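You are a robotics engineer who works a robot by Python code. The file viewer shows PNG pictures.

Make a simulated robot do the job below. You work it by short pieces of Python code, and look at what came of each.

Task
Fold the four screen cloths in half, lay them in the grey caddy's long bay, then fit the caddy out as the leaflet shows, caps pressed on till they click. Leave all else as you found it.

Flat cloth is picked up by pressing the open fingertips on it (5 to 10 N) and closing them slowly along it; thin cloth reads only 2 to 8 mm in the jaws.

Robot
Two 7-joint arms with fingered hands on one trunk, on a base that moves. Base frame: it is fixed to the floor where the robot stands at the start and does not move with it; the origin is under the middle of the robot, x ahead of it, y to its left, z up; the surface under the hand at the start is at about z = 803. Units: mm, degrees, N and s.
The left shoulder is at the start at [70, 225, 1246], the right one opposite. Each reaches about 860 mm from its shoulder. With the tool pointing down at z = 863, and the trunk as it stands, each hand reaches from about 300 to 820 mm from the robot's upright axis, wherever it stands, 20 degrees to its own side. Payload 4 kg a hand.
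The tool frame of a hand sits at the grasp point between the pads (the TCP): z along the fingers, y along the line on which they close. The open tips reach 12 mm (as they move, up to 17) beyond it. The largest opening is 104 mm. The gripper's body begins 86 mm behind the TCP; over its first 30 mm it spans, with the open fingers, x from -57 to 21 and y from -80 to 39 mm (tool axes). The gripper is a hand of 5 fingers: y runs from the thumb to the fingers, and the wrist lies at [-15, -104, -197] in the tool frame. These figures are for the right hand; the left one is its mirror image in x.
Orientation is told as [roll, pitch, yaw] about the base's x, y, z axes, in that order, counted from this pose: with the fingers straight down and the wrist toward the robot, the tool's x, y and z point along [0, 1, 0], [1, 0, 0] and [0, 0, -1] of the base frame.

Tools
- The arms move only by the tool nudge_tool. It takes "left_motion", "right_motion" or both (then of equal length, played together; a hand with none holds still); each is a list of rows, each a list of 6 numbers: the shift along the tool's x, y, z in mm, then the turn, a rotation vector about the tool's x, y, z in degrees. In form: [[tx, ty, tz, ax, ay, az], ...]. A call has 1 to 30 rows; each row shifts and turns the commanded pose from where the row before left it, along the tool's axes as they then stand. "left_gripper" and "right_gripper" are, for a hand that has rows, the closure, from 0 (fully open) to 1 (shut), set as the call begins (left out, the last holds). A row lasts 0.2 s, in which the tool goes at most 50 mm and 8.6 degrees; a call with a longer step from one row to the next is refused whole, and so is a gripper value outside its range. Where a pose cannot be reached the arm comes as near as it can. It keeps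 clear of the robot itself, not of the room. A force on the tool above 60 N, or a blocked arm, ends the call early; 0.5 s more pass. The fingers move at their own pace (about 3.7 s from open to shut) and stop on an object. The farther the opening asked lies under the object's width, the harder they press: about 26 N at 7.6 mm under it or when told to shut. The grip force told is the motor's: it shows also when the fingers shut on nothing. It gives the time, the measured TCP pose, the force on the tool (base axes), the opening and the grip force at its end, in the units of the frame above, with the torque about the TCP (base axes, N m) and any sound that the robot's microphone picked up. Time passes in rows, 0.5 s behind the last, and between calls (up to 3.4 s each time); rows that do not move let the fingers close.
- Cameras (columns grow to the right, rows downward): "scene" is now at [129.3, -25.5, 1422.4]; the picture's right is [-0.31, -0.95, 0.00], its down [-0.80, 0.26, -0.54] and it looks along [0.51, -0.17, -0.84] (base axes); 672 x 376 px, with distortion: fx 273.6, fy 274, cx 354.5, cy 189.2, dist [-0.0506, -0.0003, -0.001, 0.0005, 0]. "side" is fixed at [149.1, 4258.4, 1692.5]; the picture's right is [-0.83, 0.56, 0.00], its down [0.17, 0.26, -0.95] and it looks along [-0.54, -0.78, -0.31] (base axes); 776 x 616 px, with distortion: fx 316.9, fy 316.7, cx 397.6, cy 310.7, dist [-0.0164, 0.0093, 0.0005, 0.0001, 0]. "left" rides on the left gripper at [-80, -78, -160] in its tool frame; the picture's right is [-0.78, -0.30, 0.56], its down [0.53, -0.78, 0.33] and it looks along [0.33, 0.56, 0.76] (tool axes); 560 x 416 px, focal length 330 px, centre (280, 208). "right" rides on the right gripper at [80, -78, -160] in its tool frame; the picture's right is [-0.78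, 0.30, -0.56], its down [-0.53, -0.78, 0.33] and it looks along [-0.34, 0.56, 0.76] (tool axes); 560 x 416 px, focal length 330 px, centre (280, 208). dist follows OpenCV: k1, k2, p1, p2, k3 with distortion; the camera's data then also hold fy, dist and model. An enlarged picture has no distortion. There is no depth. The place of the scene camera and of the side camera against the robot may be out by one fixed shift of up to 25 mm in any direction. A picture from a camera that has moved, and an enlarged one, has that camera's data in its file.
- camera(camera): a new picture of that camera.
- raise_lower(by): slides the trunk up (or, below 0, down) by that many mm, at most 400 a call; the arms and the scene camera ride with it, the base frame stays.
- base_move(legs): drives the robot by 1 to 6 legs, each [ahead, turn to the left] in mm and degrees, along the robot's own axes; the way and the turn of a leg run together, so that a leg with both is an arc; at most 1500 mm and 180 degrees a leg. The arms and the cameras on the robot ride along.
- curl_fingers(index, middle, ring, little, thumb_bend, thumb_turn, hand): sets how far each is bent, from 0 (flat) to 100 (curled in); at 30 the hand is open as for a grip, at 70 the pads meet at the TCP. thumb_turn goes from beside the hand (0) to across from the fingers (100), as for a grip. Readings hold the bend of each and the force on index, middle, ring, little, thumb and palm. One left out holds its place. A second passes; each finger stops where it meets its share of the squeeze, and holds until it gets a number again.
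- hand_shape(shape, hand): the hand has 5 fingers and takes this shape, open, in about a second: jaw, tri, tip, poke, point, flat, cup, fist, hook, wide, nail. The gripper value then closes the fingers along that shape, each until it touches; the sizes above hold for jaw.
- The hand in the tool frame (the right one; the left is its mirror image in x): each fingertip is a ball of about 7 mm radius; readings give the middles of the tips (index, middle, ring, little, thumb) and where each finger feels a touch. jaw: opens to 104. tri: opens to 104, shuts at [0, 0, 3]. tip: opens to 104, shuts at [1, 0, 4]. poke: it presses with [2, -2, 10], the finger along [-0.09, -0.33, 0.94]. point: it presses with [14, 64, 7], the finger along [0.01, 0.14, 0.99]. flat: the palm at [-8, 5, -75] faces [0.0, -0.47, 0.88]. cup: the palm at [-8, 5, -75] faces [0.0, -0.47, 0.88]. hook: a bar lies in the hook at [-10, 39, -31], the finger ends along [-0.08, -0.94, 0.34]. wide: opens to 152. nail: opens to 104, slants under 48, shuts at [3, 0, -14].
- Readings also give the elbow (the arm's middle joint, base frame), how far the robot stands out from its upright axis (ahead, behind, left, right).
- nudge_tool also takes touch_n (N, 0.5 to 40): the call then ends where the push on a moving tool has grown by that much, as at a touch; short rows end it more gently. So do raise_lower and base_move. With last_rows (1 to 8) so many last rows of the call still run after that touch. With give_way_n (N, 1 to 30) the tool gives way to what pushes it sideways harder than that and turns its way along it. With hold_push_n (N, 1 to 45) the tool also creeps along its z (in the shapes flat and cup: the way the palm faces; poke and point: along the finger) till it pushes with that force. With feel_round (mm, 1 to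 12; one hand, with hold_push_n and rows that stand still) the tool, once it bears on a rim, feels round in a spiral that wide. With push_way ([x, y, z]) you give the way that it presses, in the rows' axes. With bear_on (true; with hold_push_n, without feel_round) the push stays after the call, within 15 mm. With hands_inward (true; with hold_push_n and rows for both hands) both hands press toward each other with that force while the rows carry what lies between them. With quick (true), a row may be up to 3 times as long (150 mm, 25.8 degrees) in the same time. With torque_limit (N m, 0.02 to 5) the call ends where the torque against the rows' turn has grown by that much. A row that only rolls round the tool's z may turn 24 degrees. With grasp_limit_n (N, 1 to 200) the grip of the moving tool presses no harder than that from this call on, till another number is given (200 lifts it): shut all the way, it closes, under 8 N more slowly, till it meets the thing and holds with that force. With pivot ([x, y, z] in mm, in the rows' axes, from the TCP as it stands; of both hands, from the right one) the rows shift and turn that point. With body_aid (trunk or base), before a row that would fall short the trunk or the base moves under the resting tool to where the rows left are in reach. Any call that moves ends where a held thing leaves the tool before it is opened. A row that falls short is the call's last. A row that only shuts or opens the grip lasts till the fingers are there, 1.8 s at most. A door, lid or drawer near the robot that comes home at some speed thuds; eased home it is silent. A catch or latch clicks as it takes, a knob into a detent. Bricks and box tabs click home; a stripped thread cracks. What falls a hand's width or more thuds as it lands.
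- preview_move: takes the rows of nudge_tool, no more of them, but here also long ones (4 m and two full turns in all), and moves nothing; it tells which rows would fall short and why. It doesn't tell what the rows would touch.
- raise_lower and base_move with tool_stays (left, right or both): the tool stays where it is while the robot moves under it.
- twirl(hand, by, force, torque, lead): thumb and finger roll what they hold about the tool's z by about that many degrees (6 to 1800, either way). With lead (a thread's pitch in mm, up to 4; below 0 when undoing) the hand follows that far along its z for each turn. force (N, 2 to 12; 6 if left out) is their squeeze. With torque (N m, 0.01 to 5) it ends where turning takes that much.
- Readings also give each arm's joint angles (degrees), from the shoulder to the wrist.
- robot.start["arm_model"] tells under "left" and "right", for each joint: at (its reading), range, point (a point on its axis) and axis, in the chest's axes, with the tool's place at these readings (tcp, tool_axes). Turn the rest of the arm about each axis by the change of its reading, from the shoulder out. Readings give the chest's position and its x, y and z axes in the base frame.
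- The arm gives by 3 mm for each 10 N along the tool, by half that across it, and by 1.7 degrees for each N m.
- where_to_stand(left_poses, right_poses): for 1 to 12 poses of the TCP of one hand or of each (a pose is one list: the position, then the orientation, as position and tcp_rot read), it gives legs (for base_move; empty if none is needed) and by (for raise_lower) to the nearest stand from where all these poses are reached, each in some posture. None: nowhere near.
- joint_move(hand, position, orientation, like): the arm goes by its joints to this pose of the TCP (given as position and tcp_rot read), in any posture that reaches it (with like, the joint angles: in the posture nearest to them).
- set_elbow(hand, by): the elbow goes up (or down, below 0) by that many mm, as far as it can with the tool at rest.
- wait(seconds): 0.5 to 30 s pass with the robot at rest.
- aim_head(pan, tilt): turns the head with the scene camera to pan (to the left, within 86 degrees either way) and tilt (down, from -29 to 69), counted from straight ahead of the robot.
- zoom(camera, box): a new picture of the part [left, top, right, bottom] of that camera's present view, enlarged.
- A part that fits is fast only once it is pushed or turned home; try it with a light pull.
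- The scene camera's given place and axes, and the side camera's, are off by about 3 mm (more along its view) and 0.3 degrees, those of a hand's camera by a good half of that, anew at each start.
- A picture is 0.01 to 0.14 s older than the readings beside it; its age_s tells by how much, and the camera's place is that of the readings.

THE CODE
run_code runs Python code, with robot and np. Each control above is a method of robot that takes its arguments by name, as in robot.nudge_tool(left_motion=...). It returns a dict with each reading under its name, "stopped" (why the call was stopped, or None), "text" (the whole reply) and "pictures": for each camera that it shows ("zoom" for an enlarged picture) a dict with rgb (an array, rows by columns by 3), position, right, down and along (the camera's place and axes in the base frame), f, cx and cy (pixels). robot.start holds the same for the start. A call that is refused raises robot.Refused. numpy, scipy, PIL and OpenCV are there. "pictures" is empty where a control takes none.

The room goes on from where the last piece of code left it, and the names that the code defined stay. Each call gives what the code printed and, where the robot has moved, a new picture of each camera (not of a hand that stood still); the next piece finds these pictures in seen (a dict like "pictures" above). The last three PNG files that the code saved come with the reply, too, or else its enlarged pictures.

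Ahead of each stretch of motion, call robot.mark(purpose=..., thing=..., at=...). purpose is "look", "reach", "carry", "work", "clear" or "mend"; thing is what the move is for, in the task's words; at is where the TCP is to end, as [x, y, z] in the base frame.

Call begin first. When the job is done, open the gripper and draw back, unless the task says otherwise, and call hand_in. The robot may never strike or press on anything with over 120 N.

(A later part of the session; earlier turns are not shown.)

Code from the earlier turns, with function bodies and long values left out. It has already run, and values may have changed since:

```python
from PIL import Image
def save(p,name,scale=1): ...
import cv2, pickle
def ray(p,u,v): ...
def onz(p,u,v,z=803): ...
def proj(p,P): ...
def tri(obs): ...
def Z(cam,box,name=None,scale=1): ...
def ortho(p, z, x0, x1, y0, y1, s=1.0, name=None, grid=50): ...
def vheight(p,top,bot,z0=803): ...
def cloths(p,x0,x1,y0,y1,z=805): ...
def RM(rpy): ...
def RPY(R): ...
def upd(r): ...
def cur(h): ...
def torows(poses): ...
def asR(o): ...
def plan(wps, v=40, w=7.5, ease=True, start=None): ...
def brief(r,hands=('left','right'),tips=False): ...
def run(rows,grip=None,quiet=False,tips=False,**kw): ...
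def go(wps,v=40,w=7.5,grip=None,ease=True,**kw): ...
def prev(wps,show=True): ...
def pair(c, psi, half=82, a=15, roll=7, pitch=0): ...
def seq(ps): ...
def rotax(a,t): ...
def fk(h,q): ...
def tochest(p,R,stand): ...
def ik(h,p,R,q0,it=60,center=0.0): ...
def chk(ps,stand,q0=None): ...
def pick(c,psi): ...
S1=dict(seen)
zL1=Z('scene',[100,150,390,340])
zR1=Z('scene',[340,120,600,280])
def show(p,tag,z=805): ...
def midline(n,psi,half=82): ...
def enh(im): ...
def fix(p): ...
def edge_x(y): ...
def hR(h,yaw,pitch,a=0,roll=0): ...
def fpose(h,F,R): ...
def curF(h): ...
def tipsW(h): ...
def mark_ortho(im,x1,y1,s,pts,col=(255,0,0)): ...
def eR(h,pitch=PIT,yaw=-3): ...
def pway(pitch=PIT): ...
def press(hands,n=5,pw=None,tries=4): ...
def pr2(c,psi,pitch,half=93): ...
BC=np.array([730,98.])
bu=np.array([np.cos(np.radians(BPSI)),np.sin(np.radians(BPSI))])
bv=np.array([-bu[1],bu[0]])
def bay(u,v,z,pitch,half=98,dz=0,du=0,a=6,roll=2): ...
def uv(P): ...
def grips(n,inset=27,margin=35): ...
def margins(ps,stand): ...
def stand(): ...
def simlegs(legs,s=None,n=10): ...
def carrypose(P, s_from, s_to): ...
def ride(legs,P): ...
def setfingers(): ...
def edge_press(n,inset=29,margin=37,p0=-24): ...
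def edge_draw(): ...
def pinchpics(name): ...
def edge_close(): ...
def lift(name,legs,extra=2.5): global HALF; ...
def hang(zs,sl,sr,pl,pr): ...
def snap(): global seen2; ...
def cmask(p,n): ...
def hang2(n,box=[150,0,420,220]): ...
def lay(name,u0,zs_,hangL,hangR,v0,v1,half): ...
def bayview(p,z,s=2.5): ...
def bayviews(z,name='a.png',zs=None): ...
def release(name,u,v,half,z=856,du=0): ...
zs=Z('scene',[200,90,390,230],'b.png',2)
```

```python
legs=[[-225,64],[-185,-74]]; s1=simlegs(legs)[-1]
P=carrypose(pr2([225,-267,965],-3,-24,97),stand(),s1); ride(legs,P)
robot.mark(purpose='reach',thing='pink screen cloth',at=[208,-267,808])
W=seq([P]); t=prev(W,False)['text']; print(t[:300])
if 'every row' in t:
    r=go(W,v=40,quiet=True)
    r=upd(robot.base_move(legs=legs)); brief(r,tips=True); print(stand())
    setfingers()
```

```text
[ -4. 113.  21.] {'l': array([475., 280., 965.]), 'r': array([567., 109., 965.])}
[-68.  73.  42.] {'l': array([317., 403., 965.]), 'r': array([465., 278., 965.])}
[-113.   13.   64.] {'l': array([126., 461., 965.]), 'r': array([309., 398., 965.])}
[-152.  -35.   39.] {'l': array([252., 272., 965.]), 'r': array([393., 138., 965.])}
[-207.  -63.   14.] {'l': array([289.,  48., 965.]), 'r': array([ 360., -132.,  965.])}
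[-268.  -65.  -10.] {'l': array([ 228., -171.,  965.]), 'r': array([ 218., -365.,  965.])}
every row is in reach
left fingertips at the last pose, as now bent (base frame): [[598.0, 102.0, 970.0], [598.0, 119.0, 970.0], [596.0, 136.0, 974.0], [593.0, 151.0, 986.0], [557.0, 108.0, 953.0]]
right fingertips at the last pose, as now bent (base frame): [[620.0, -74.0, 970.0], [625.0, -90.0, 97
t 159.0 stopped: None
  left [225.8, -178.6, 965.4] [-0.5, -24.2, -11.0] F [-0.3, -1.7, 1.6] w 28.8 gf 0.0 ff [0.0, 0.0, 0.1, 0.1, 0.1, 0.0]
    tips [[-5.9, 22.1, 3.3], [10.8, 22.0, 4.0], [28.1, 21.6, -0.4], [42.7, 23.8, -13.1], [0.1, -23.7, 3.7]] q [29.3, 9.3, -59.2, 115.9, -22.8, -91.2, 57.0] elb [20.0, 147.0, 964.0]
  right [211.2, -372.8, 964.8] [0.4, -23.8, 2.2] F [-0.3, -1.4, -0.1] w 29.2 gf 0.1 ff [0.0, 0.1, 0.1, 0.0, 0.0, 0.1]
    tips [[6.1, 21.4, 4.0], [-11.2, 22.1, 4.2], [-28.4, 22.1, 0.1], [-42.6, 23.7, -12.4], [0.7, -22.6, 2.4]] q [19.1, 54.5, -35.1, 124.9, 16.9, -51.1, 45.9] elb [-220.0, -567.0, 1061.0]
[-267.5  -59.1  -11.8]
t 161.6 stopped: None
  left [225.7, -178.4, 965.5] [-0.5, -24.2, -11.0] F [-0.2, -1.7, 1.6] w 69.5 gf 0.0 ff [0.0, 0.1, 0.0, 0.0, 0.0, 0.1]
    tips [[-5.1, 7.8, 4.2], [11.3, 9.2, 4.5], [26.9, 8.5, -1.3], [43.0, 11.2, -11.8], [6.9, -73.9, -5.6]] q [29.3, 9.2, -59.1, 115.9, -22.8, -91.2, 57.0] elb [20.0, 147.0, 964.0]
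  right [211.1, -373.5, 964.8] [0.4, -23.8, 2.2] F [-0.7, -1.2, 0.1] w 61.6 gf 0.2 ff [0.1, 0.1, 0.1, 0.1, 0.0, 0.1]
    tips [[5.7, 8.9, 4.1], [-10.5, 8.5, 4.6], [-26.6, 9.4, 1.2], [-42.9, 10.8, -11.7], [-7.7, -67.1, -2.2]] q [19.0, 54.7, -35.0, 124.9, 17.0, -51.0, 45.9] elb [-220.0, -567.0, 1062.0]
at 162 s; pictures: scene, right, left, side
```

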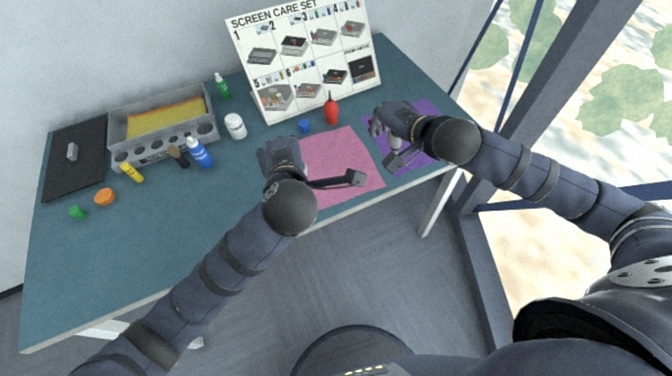

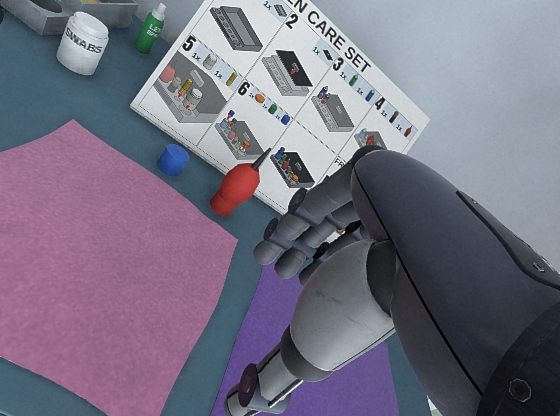

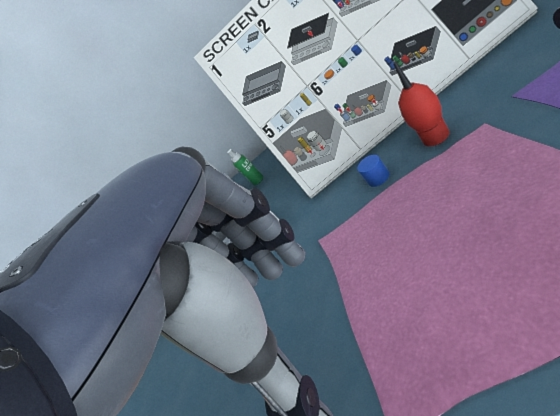

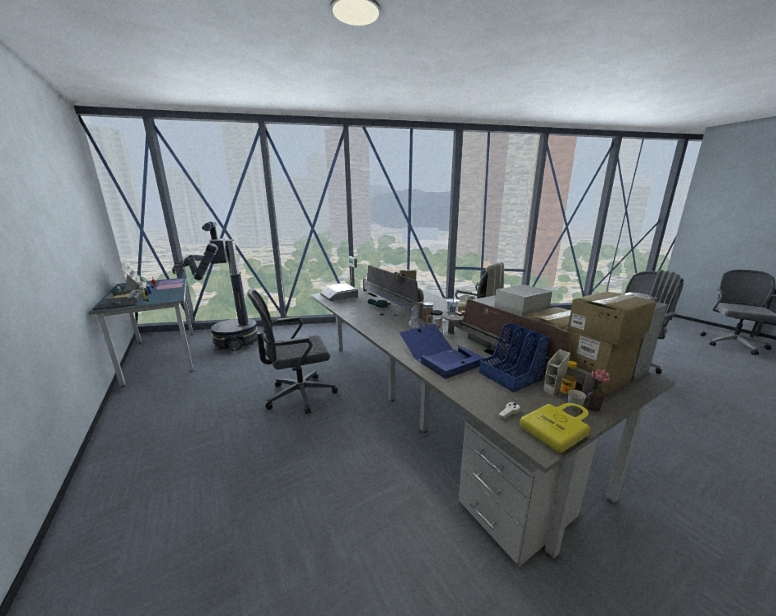

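```python
def table_edge(p,ys):
    out=[]
    for y in ys:
        im=ortho(p,803,edge_x(y)-22,edge_x(y)+14,y-10,y+10,s=4,grid=0).astype(float).mean(1)
        g=im[:,0]; k=np.argmax(np.gradient(cv2.GaussianBlur(g[:,None],(1,7),0)[:,0])[20:])+20; out.append(round(14-k/4,1))
    return out
ys=[-170,-260,-360,-460,-560,-650]
print(table_edge(fix(zR1),ys),table_edge(fix(S1['scene']),ys)); print(table_edge(fix(zL1),[400,300,200,110,0,-80]))
print(grips('pink',29,37))
ortho(fix(zR1),803,100,260,-720,-110,s=2.5,grid=20,name='a.png')
```

```text
[np.float64(-2.2), np.float64(-2.8), np.float64(-3.2), np.float64(-4.0), np.float64(-4.8), np.float64(-5.2)] [np.float64(0.0), np.float64(-0.2), np.float64(-0.8), np.float64(-1.5), np.float64(-2.2), np.float64(-3.2)]
[np.float64(0.8), np.float64(0.2), np.float64(-0.2), np.float64(-0.8), np.float64(-1.2), np.float64(-1.5)]
{'left': array([ 227.5, -171. ]), 'right': array([ 209.3, -363. ])}
at 162 s; pictures: a.png
```

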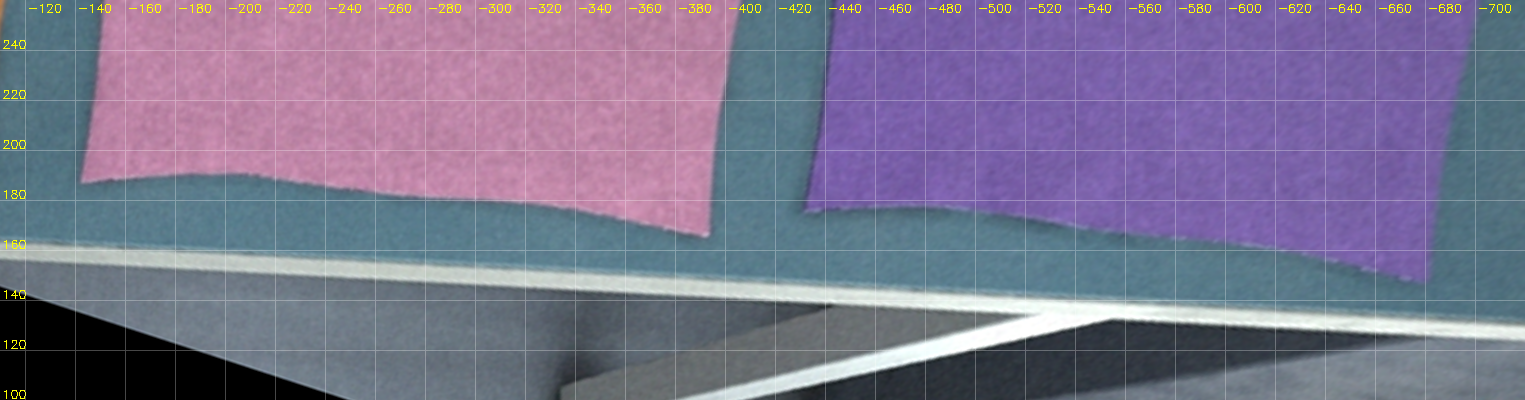

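```python
def edge_x(y): return 170+0.054*y
r=edge_press('pink',29,36,-22)
if r is not None:
    pinchpics('a.png'); robot.mark(purpose='work',thing='pink screen cloth',at=[148,-269,808]); r=edge_draw(); pinchpics('b.png')
```

```text
{'left': array([ 226.5, -171. ]), 'right': array([ 208.3, -363. ])} {'left': np.float64(65.73400000000001), 'right': np.float64(57.902000000000015)}
reach ok
t 164.4 stopped: None
  left [215.7, -173.0, 811.5] [-1.1, -22.3, -8.5] F [2.5, -0.1, 6.9] w 69.1 gf 0.0 ff [0.1, 0.1, 0.0, 0.0, 0.0, 0.0]
  right [199.0, -359.9, 810.8] [0.7, -22.6, 2.7] F [0.5, -1.3, 6.3] w 67.7 gf 0.0 ff [0.1, 0.1, 0.0, 0.0, 0.0, 0.0]
  > left joints allow a turn about the tool's z of: [100.0, -40.0]
  > right joints allow a turn about the tool's z of: [90.0, -40.0]
t 167.0 stopped: None
  left [155.3, -174.6, 807.7] [0.6, -35.8, -9.1] F [4.3, 0.5, 3.8] w 71.6 gf 0.2 ff [0.0, 0.0, 0.1, 0.0, 0.0, 0.1]
    tips [[-5.9, 10.8, 3.9], [12.3, 13.2, 5.8], [26.9, 8.5, -1.3], [43.0, 11.2, -11.8], [6.9, -73.9, -5.6]] q [11.9, 11.5, -73.4, 97.6, -57.7, -77.0, 85.4] elb [-73.0, 178.0, 925.9]
  right [144.8, -361.1, 806.9] [-0.3, -35.7, 3.0] F [3.8, -0.3, 5.9] w 72.0 gf 0.0 ff [0.0, 0.0, 0.0, 0.0, 0.0, 0.0]
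    tips [[5.3, 12.0, 5.1], [-12.6, 13.2, 5.8], [-26.6, 9.4, 1.2], [-42.9, 10.8, -11.7], [-8.5, -72.3, -5.4]] q [-18.7, 32.7, -17.3, 110.0, -27.0, -13.3, 52.7] elb [-351.0, -449.0, 973.0]
  > left joints allow a turn about the tool's z of: [210.0, -40.0]
  > right joints allow a turn about the tool's z of: [50.0, -280.0]
left tips inside edge [np.float64(5.1), np.float64(10.0)] [810.8 810.8]
right tips inside edge [np.float64(6.4), np.float64(9.6)] [809.7 809.9]
at 167 s; pictures: scene, right, left, side, a.png, b.png
```

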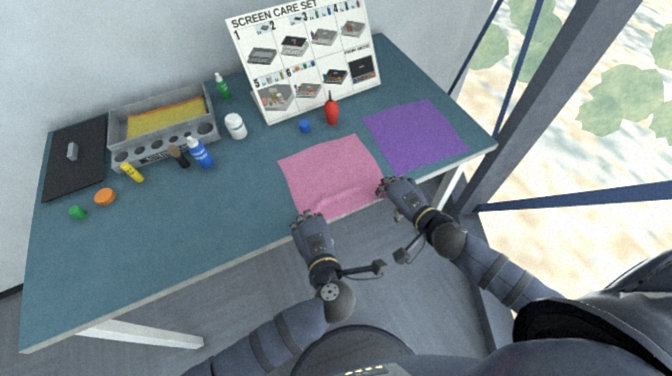

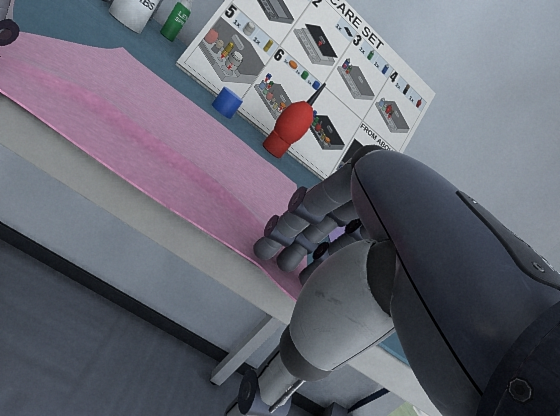

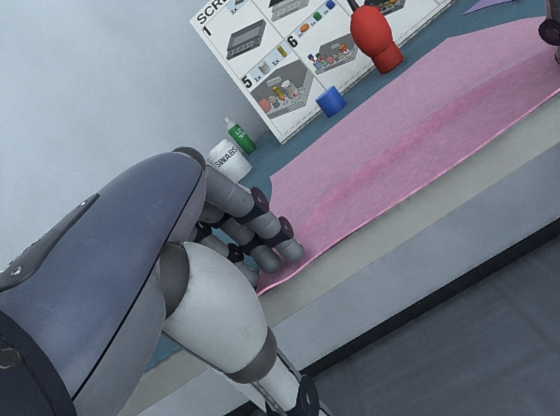

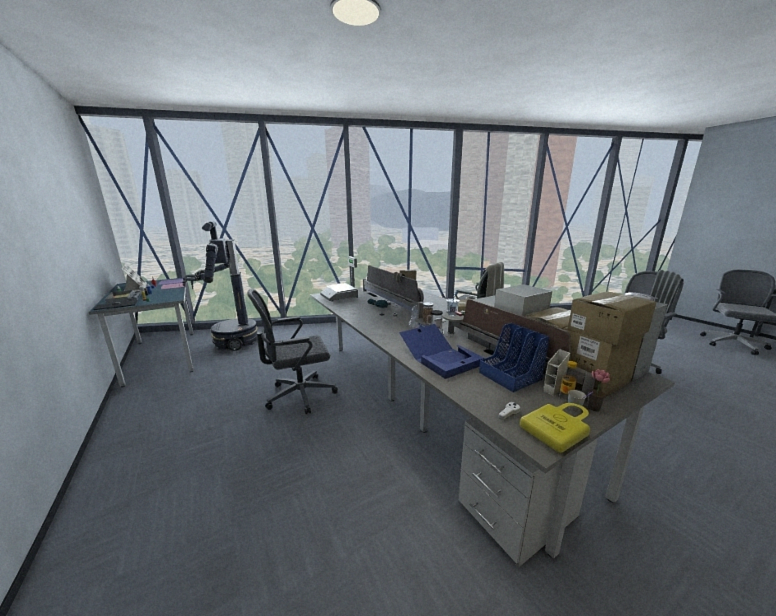

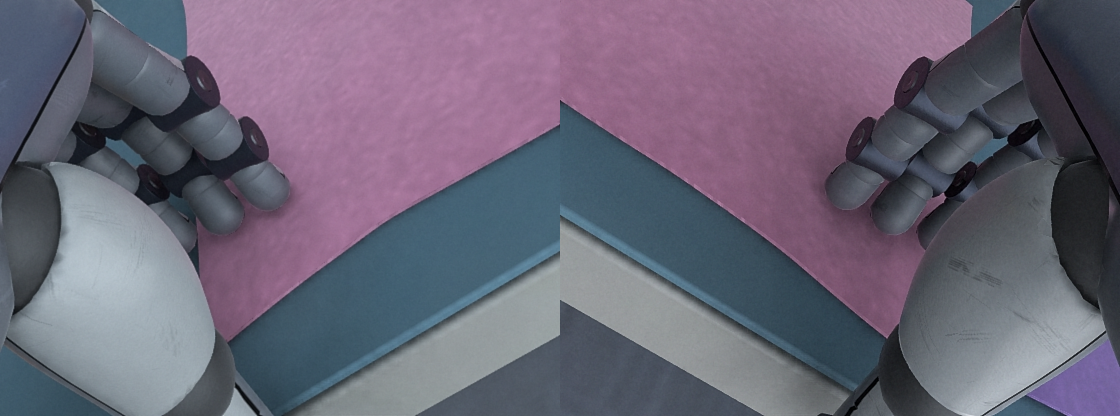

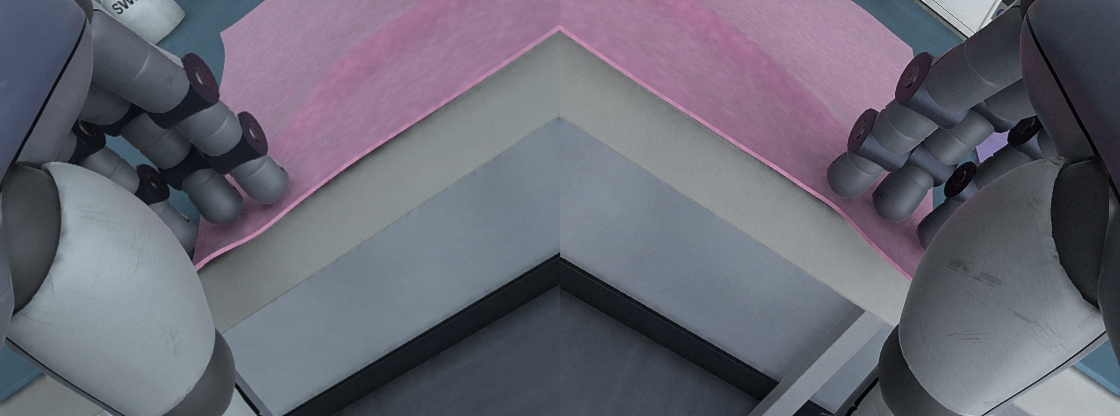

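```python
zs=Z('scene',[270,150,430,250],'b.png',2)
a=mark_ortho(ortho(fix(zs),810,110,230,-400,-130,s=5,grid=10),230,-130,5,np.vstack([tipsW('left'),tipsW('right')])); Image.fromarray(a).save('a.png')
a=Z('left',[230,210,350,310]); b=Z('right',[210,210,330,310]); Image.fromarray(np.hstack([a['rgb'],b['rgb']])).save('c.png')
for h,px in (('left',(290,276)),('right',(266,272))):
    print(h,tipsW(h)[:2],[onz(seen[h],*px,z) for z in (805,810,815)])
```

```text
left [[ 165.3 -182.1  810.8]
 [ 171.1 -164.6  810.8]] [array([ 151.3, -175. ,  805. ]), array([ 141.8, -178.2,  810. ]), array([ 132.3, -181.5,  815. ])]
right [[ 157.2 -355.2  809.7]
 [ 159.5 -373.   809.9]] [array([ 140.7, -358.6,  805. ]), array([ 131.6, -354.6,  810. ]), array([ 122.5, -350.6,  815. ])]
at 167 s; pictures: b.png, a.png, c.png
```

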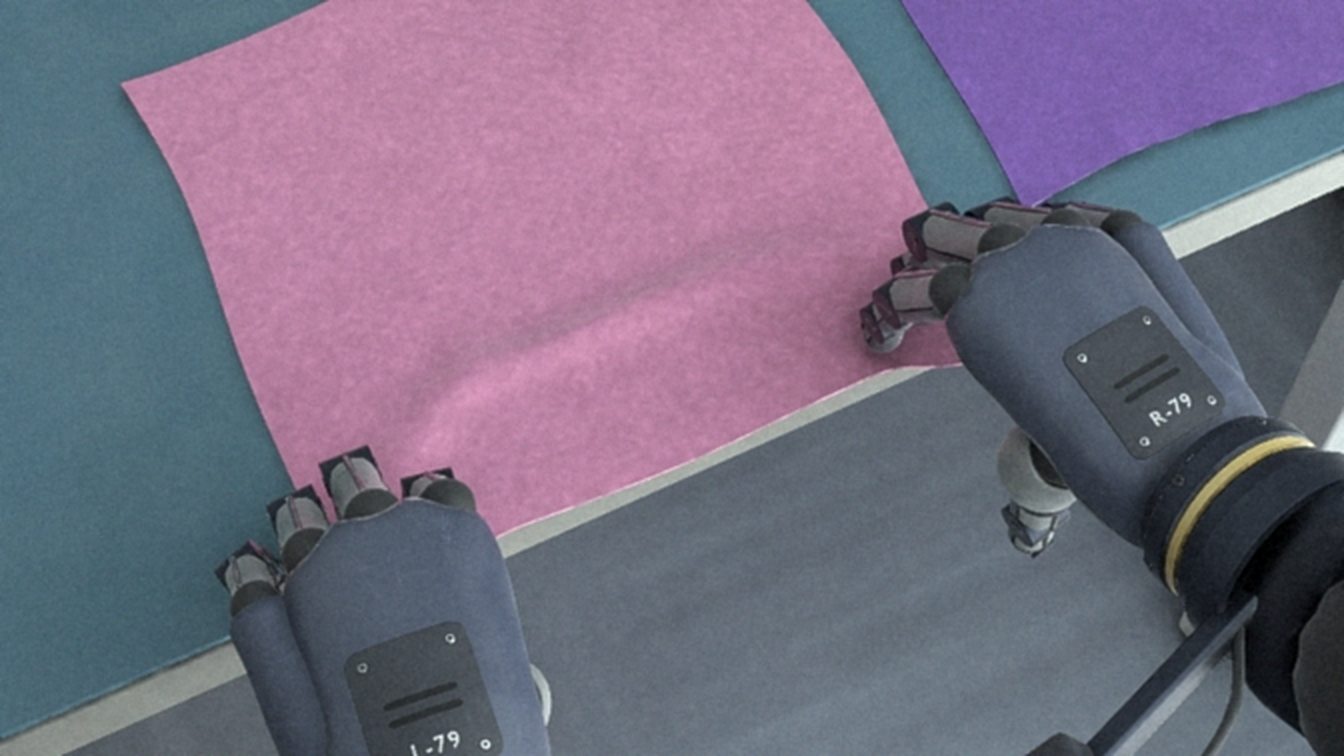

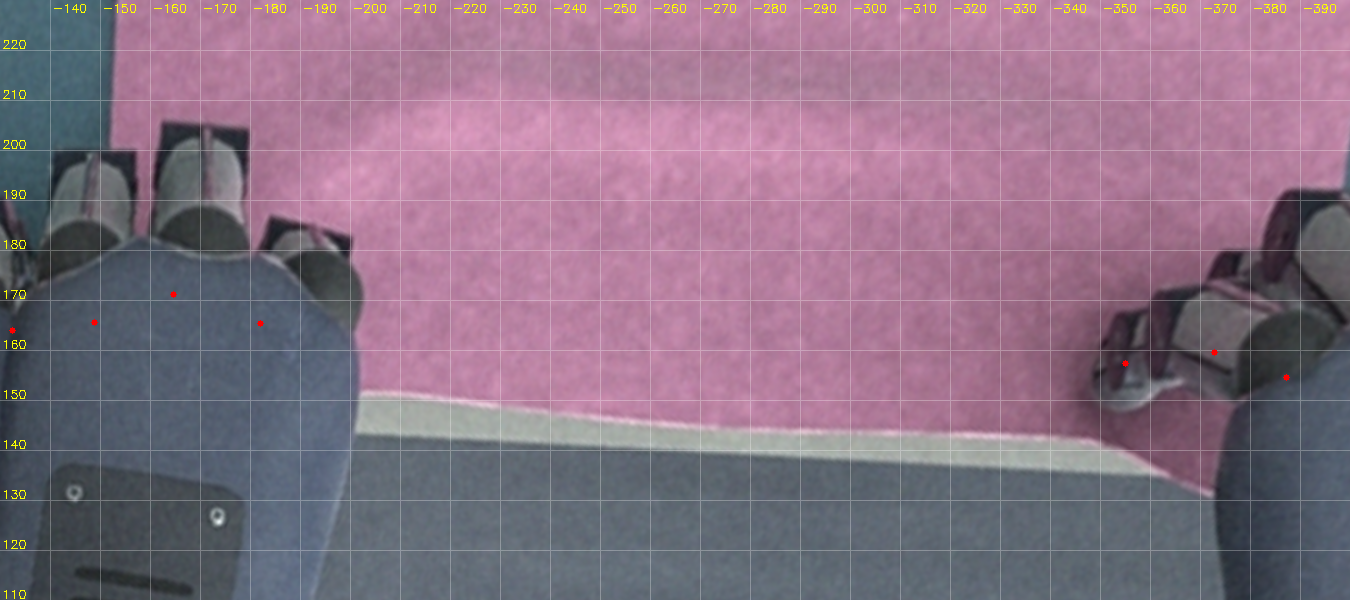

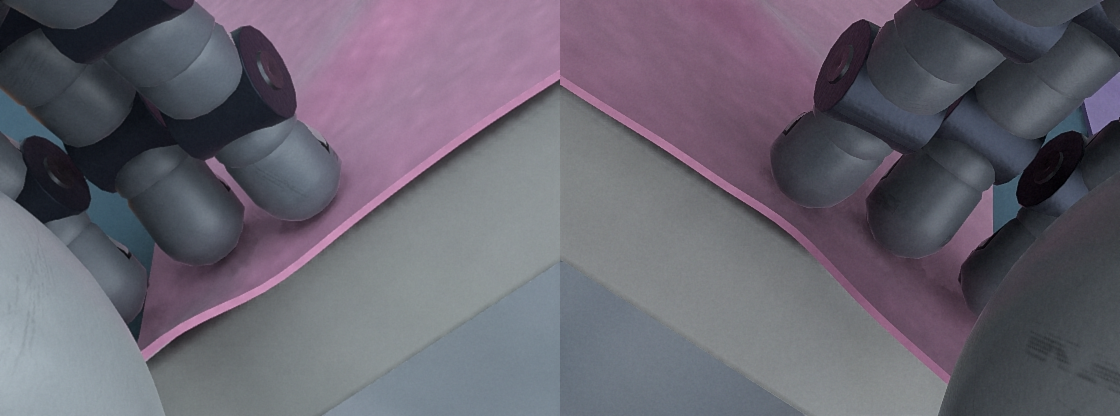

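```python
robot.mark(purpose='mend',thing='pink screen cloth',at=[155,-174,808])
F=curF('left'); R=eR('left')
r=go({'left':[fpose('left',[F[0]+1,F[1],822],R),fpose('left',[F[0]+15,F[1],823],R),fpose('left',[F[0]+19,F[1],814],R)]},v=8,quiet=True)
r=press(['left'],6,pway()); F=curF('left')
r=go({'left':[fpose('left',[edge_x(F[1])+2,F[1],F[2]],R)]},v=6,hold_push_n=6,push_way=pway()); pinchpics('c.png')
print(tipsW('left')[:2])
```

```text
t 169.7 stopped: None
  left [172.6, -174.5, 809.0] [0.6, -35.7, -9.1] F [0.0, 0.8, 6.2] w 69.5 gf 0.1 ff [0.0, 0.1, 0.0, 0.0, 0.0, 0.0]
  > left joints allow a turn about the tool's z of: [210.0, -40.0]
t 171.3 stopped: None
  left [154.0, -174.7, 807.9] [0.6, -35.8, -9.2] F [4.0, 2.4, 5.6] w 70.6 gf 0.1 ff [0.1, 0.0, 0.1, 0.0, 0.1, 0.0]
  > left joints allow a turn about the tool's z of: [210.0, -40.0]
[[ 163.1 -182.4  809.5]
 [ 169.2 -165.   809.9]]
at 171 s; pictures: scene, side, c.png
```

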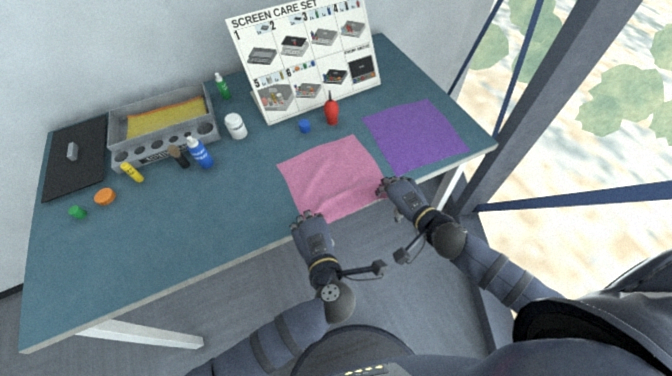

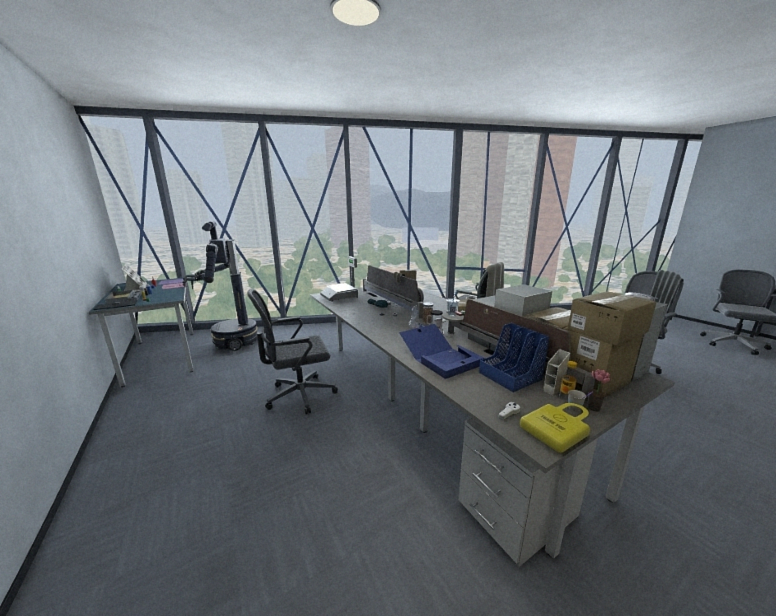

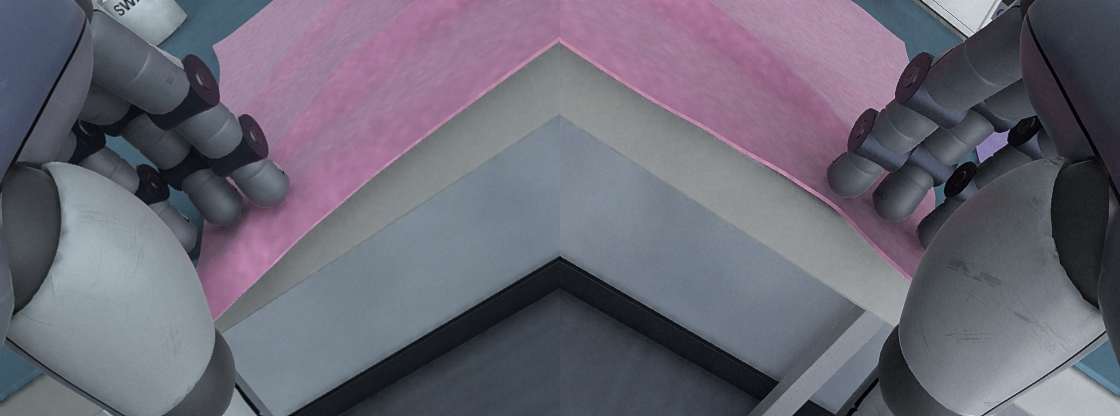

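```python
robot.mark(purpose='work',thing='pink screen cloth',at=[149,-268,808])
r=edge_close()
```

```text
t 175.1 stopped: None
  left [153.0, -174.7, 809.3] [0.4, -36.0, -9.0] F [3.0, 1.0, 9.0] w 0.0 gf 14.3 ff [0.0, 0.0, 0.0, 0.1, 0.0, 0.1]
    tips [[-7.8, 7.0, 4.9], [11.3, 9.6, 4.4], [27.5, 0.5, 1.2], [41.8, 2.7, -12.4], [-0.7, -0.8, 2.0]] q [11.1, 11.3, -72.8, 97.8, -58.5, -76.6, 85.0] elb [-77.0, 178.0, 925.0]
  right [144.1, -360.2, 808.4] [-0.2, -35.8, 3.0] F [4.1, -1.1, 8.1] w 0.0 gf 13.8 ff [0.1, 0.0, 0.1, 0.0, 0.0, 0.1]
    tips [[5.3, 9.5, 5.6], [-12.4, 11.4, 4.9], [-27.2, 1.6, -0.4], [-42.9, 1.9, -12.0], [-1.1, -0.6, 3.4]] q [-18.8, 32.7, -17.3, 110.3, -27.0, -13.3, 52.7] elb [-351.0, -449.0, 973.0]
  > left joints allow a turn about the tool's z of: [210.0, -40.0]
  > right joints allow a turn about the tool's z of: [50.0, -280.0]
at 176 s; pictures: scene, right, left, side, a.png, b.png
```

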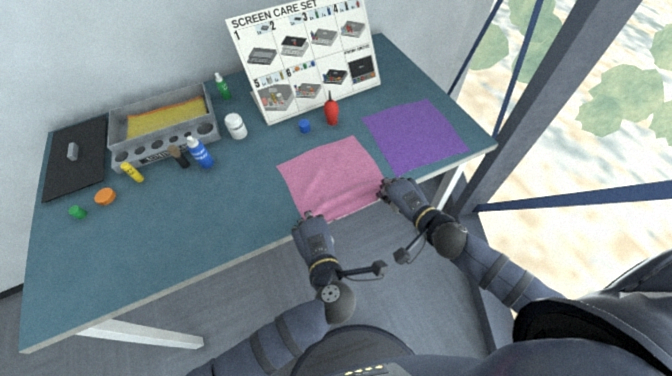

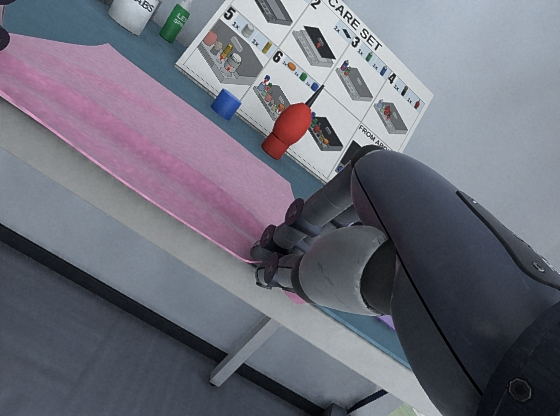

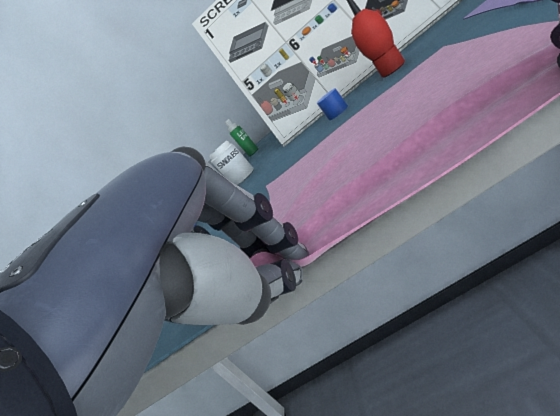

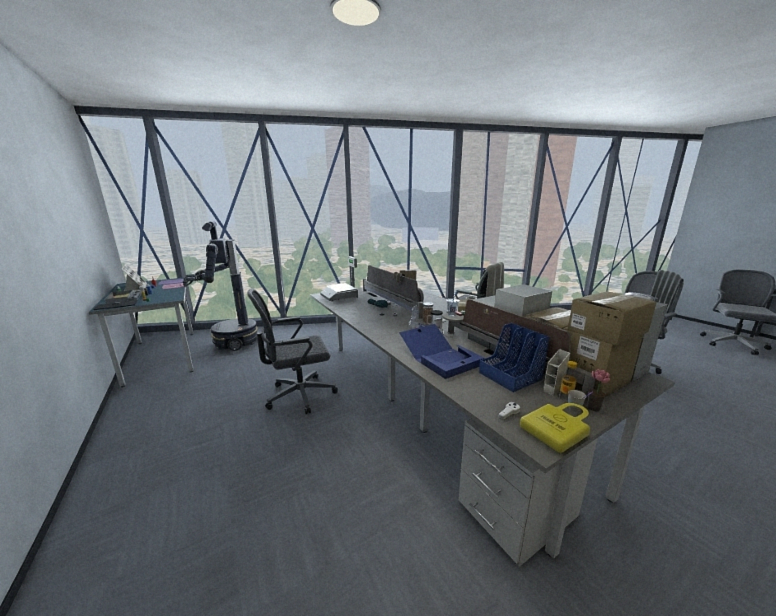

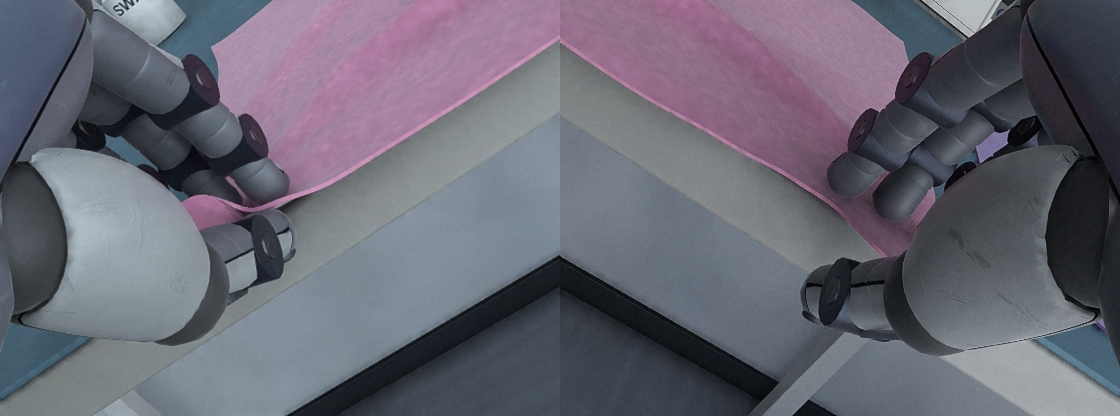

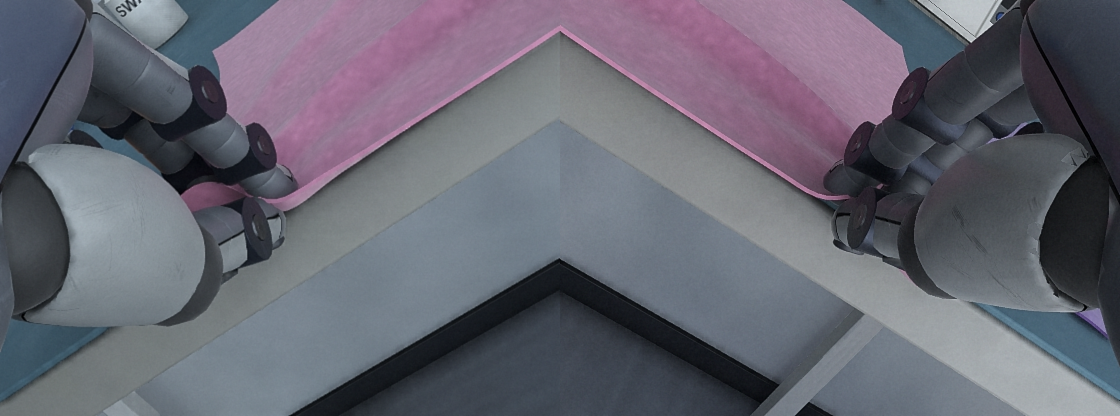

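```python
legs=[[150,28],[202,-13]]
r=lift('pink',legs,1.2)
ride(legs,{h:cur(h) for h in ('left','right')})
```

```text
reach ok
[ 78.6 -18.3   3.2] [ 405.  -119.3 1150. ] 92.85669065823959
t 180.5 stopped: None
  left [437.7, -33.9, 1147.0] [-0.6, -11.6, -25.0] F [-0.8, -3.3, -0.4] w 0.0 gf 14.5 ff [0.1, 0.1, 0.1, 0.0, 0.0, 0.0]
    tips [[-7.5, 6.9, 4.9], [11.3, 9.6, 4.4], [27.5, 0.5, 1.2], [41.8, 2.7, -12.4], [0.9, -0.6, 1.3]] q [62.8, 23.6, -29.9, 88.5, 37.0, -85.8, 17.8] elb [146.0, 210.0, 1121.0]
  right [377.5, -210.1, 1141.3] [0.3, -11.5, -13.1] F [2.4, -0.2, 0.0] w 0.0 gf 13.8 ff [0.1, 0.0, 0.1, 0.0, 0.0, 0.1]
    tips [[7.7, 7.3, 6.3], [-11.3, 7.2, 5.1], [-27.2, 1.6, -0.4], [-42.9, 1.9, -12.0], [-1.1, -0.6, 3.4]] q [70.6, 7.7, -49.3, 85.9, 21.0, -95.5, 48.9] elb [57.0, -386.0, 1149.0]
  > left joints allow a turn about the tool's z of: [90.0, -70.0]
  > right joints allow a turn about the tool's z of: [90.0, -120.0]
[-218.  -65.   -2.] {'l': array([ 474.,   74., 1147.]), 'r': array([ 443., -110., 1141.])}
[-168.  -64.    7.] {'l': array([ 492.,  186., 1147.]), 'r': array([ 491.,    0., 1141.])}
[-119.  -54.   16.] {'l': array([ 492.,  300., 1147.]), 'r': array([ 521.,  116., 1141.])}
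[-54. -37.  12.] {'l': array([ 582.,  269., 1147.]), 'r': array([ 598.,   84., 1141.])}
[ 13. -26.   8.] {'l': array([ 670.,  232., 1147.]), 'r': array([ 671.,   45., 1141.])}
[ 80. -19.   3.] {'l': array([ 754.,  188., 1147.]), 'r': array([ 742.,    2., 1141.])}
at 181 s; pictures: scene, right, left, side
```

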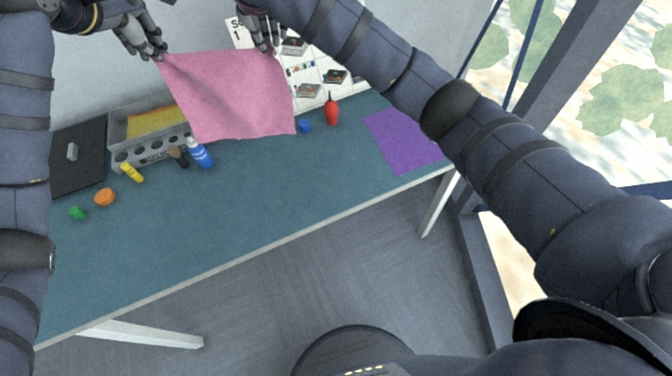

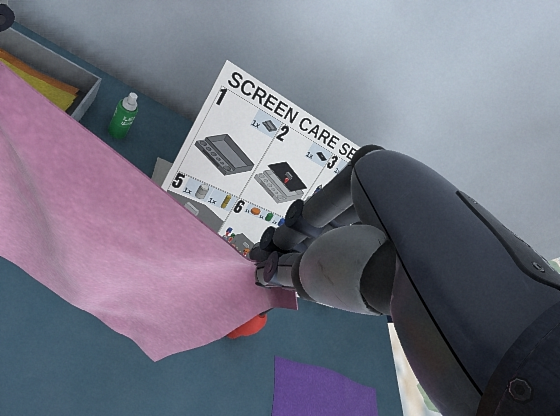

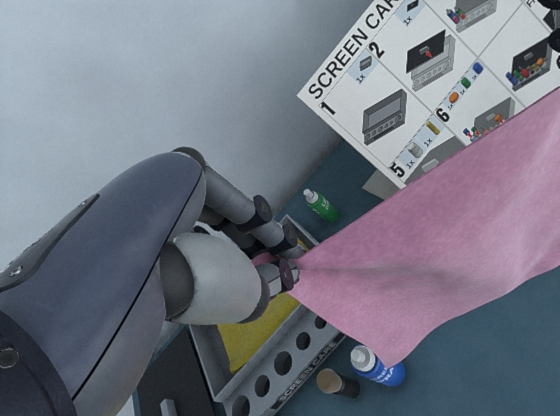

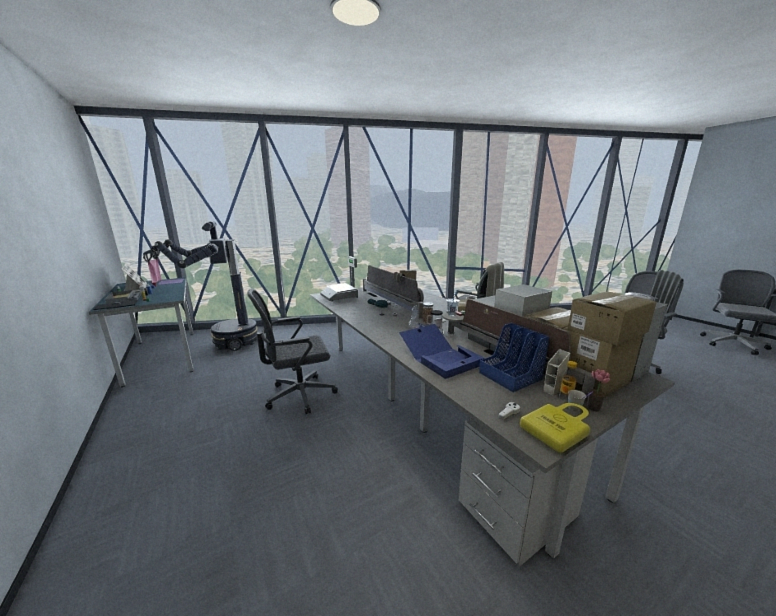

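```python
hang2('pink',[110,0,360,180])
a=Z('left',[220,200,360,330]); b=Z('right',[200,200,340,330]); Image.fromarray(np.hstack([a['rgb'],b['rgb']])).save('c.png')
Z('scene',[130,20,320,150],'b.png',2)
```

```text
BL [469.4  -4.9 919.2] [1.0, 1.0] BR [ 379.4 -233.6  900.9] [0.0, 0.0] hang L,R 228 240 offset u,v 15 8 width 246
at 183 s; pictures: h.png, c.png, b.png
```

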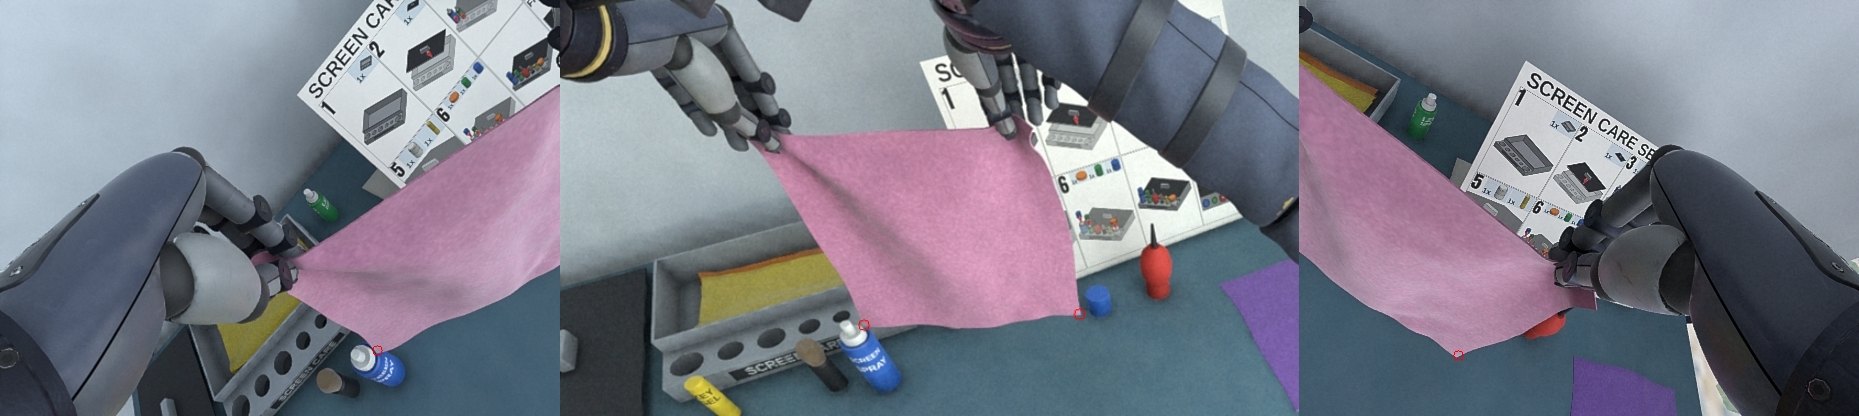

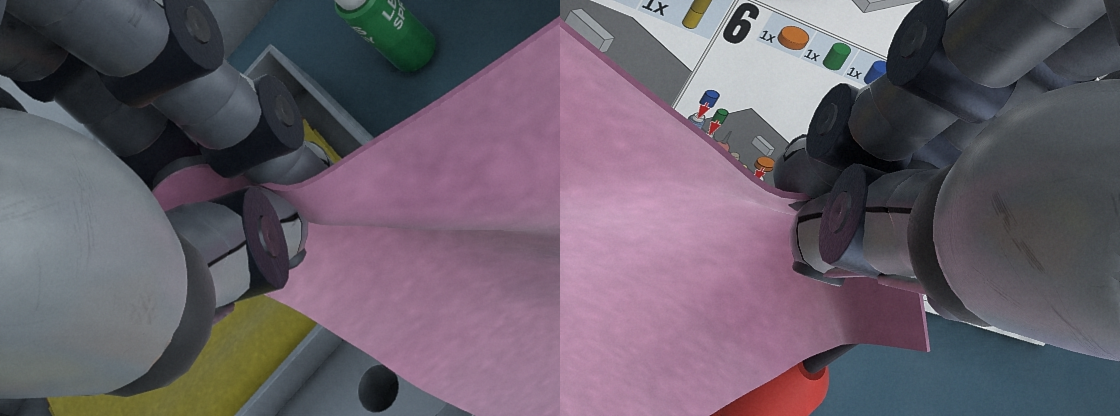

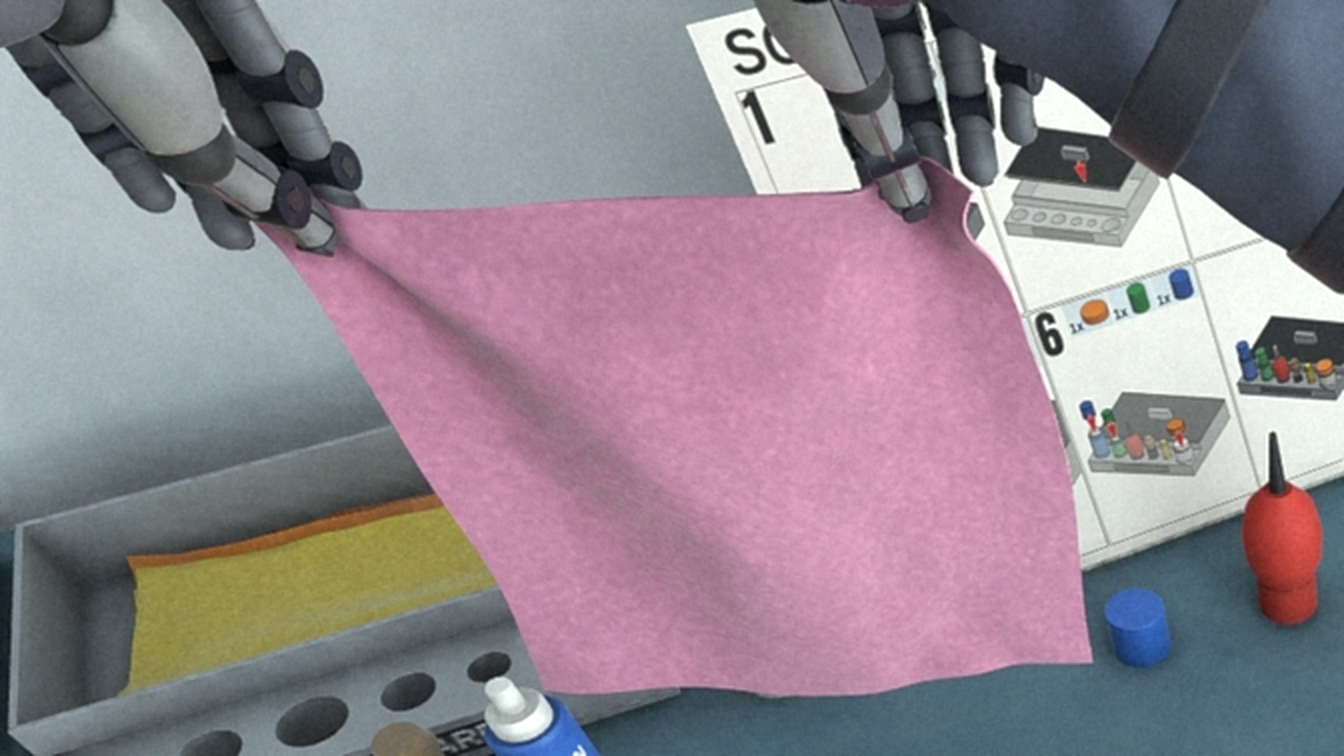

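```python
pl_,Rl=cur('left'); pr_,Rr=cur('right')
r=go({'left':[(np.array([*pl_[:2],1162]),Rl)],'right':[(np.array([*pr_[:2],1174]),Rr)]},v=18,quiet=True)
robot.mark(purpose='carry',thing='pink screen cloth',at=[745,97,1168])
r=upd(robot.base_move(legs=legs)); brief(r); print(stand())
hang2('pink',[110,0,360,180])
```

```text
t 188.0 stopped: None
  left [756.3, 183.8, 1161.5] [-0.5, -11.6, -10.7] F [0.3, -0.4, 2.5] w 0.0 gf 14.2 ff [0.0, 0.0, 0.1, 0.1, 0.1, 0.0]
  right [743.8, -1.7, 1174.5] [0.4, -11.5, 1.6] F [0.8, 1.4, 0.1] w 0.0 gf 14.4 ff [0.1, 0.0, 0.0, 0.0, 0.0, 0.0]
[ 81.1 -20.5   3. ]
BL [789.5 207.6 915.2] [5.3, 5.3] BR [738.3 -39.5 953.6] [2.1, 2.1] hang L,R 246 221 offset u,v 14 -6 width 255
at 189 s; pictures: scene, right, left, side, h.png
```

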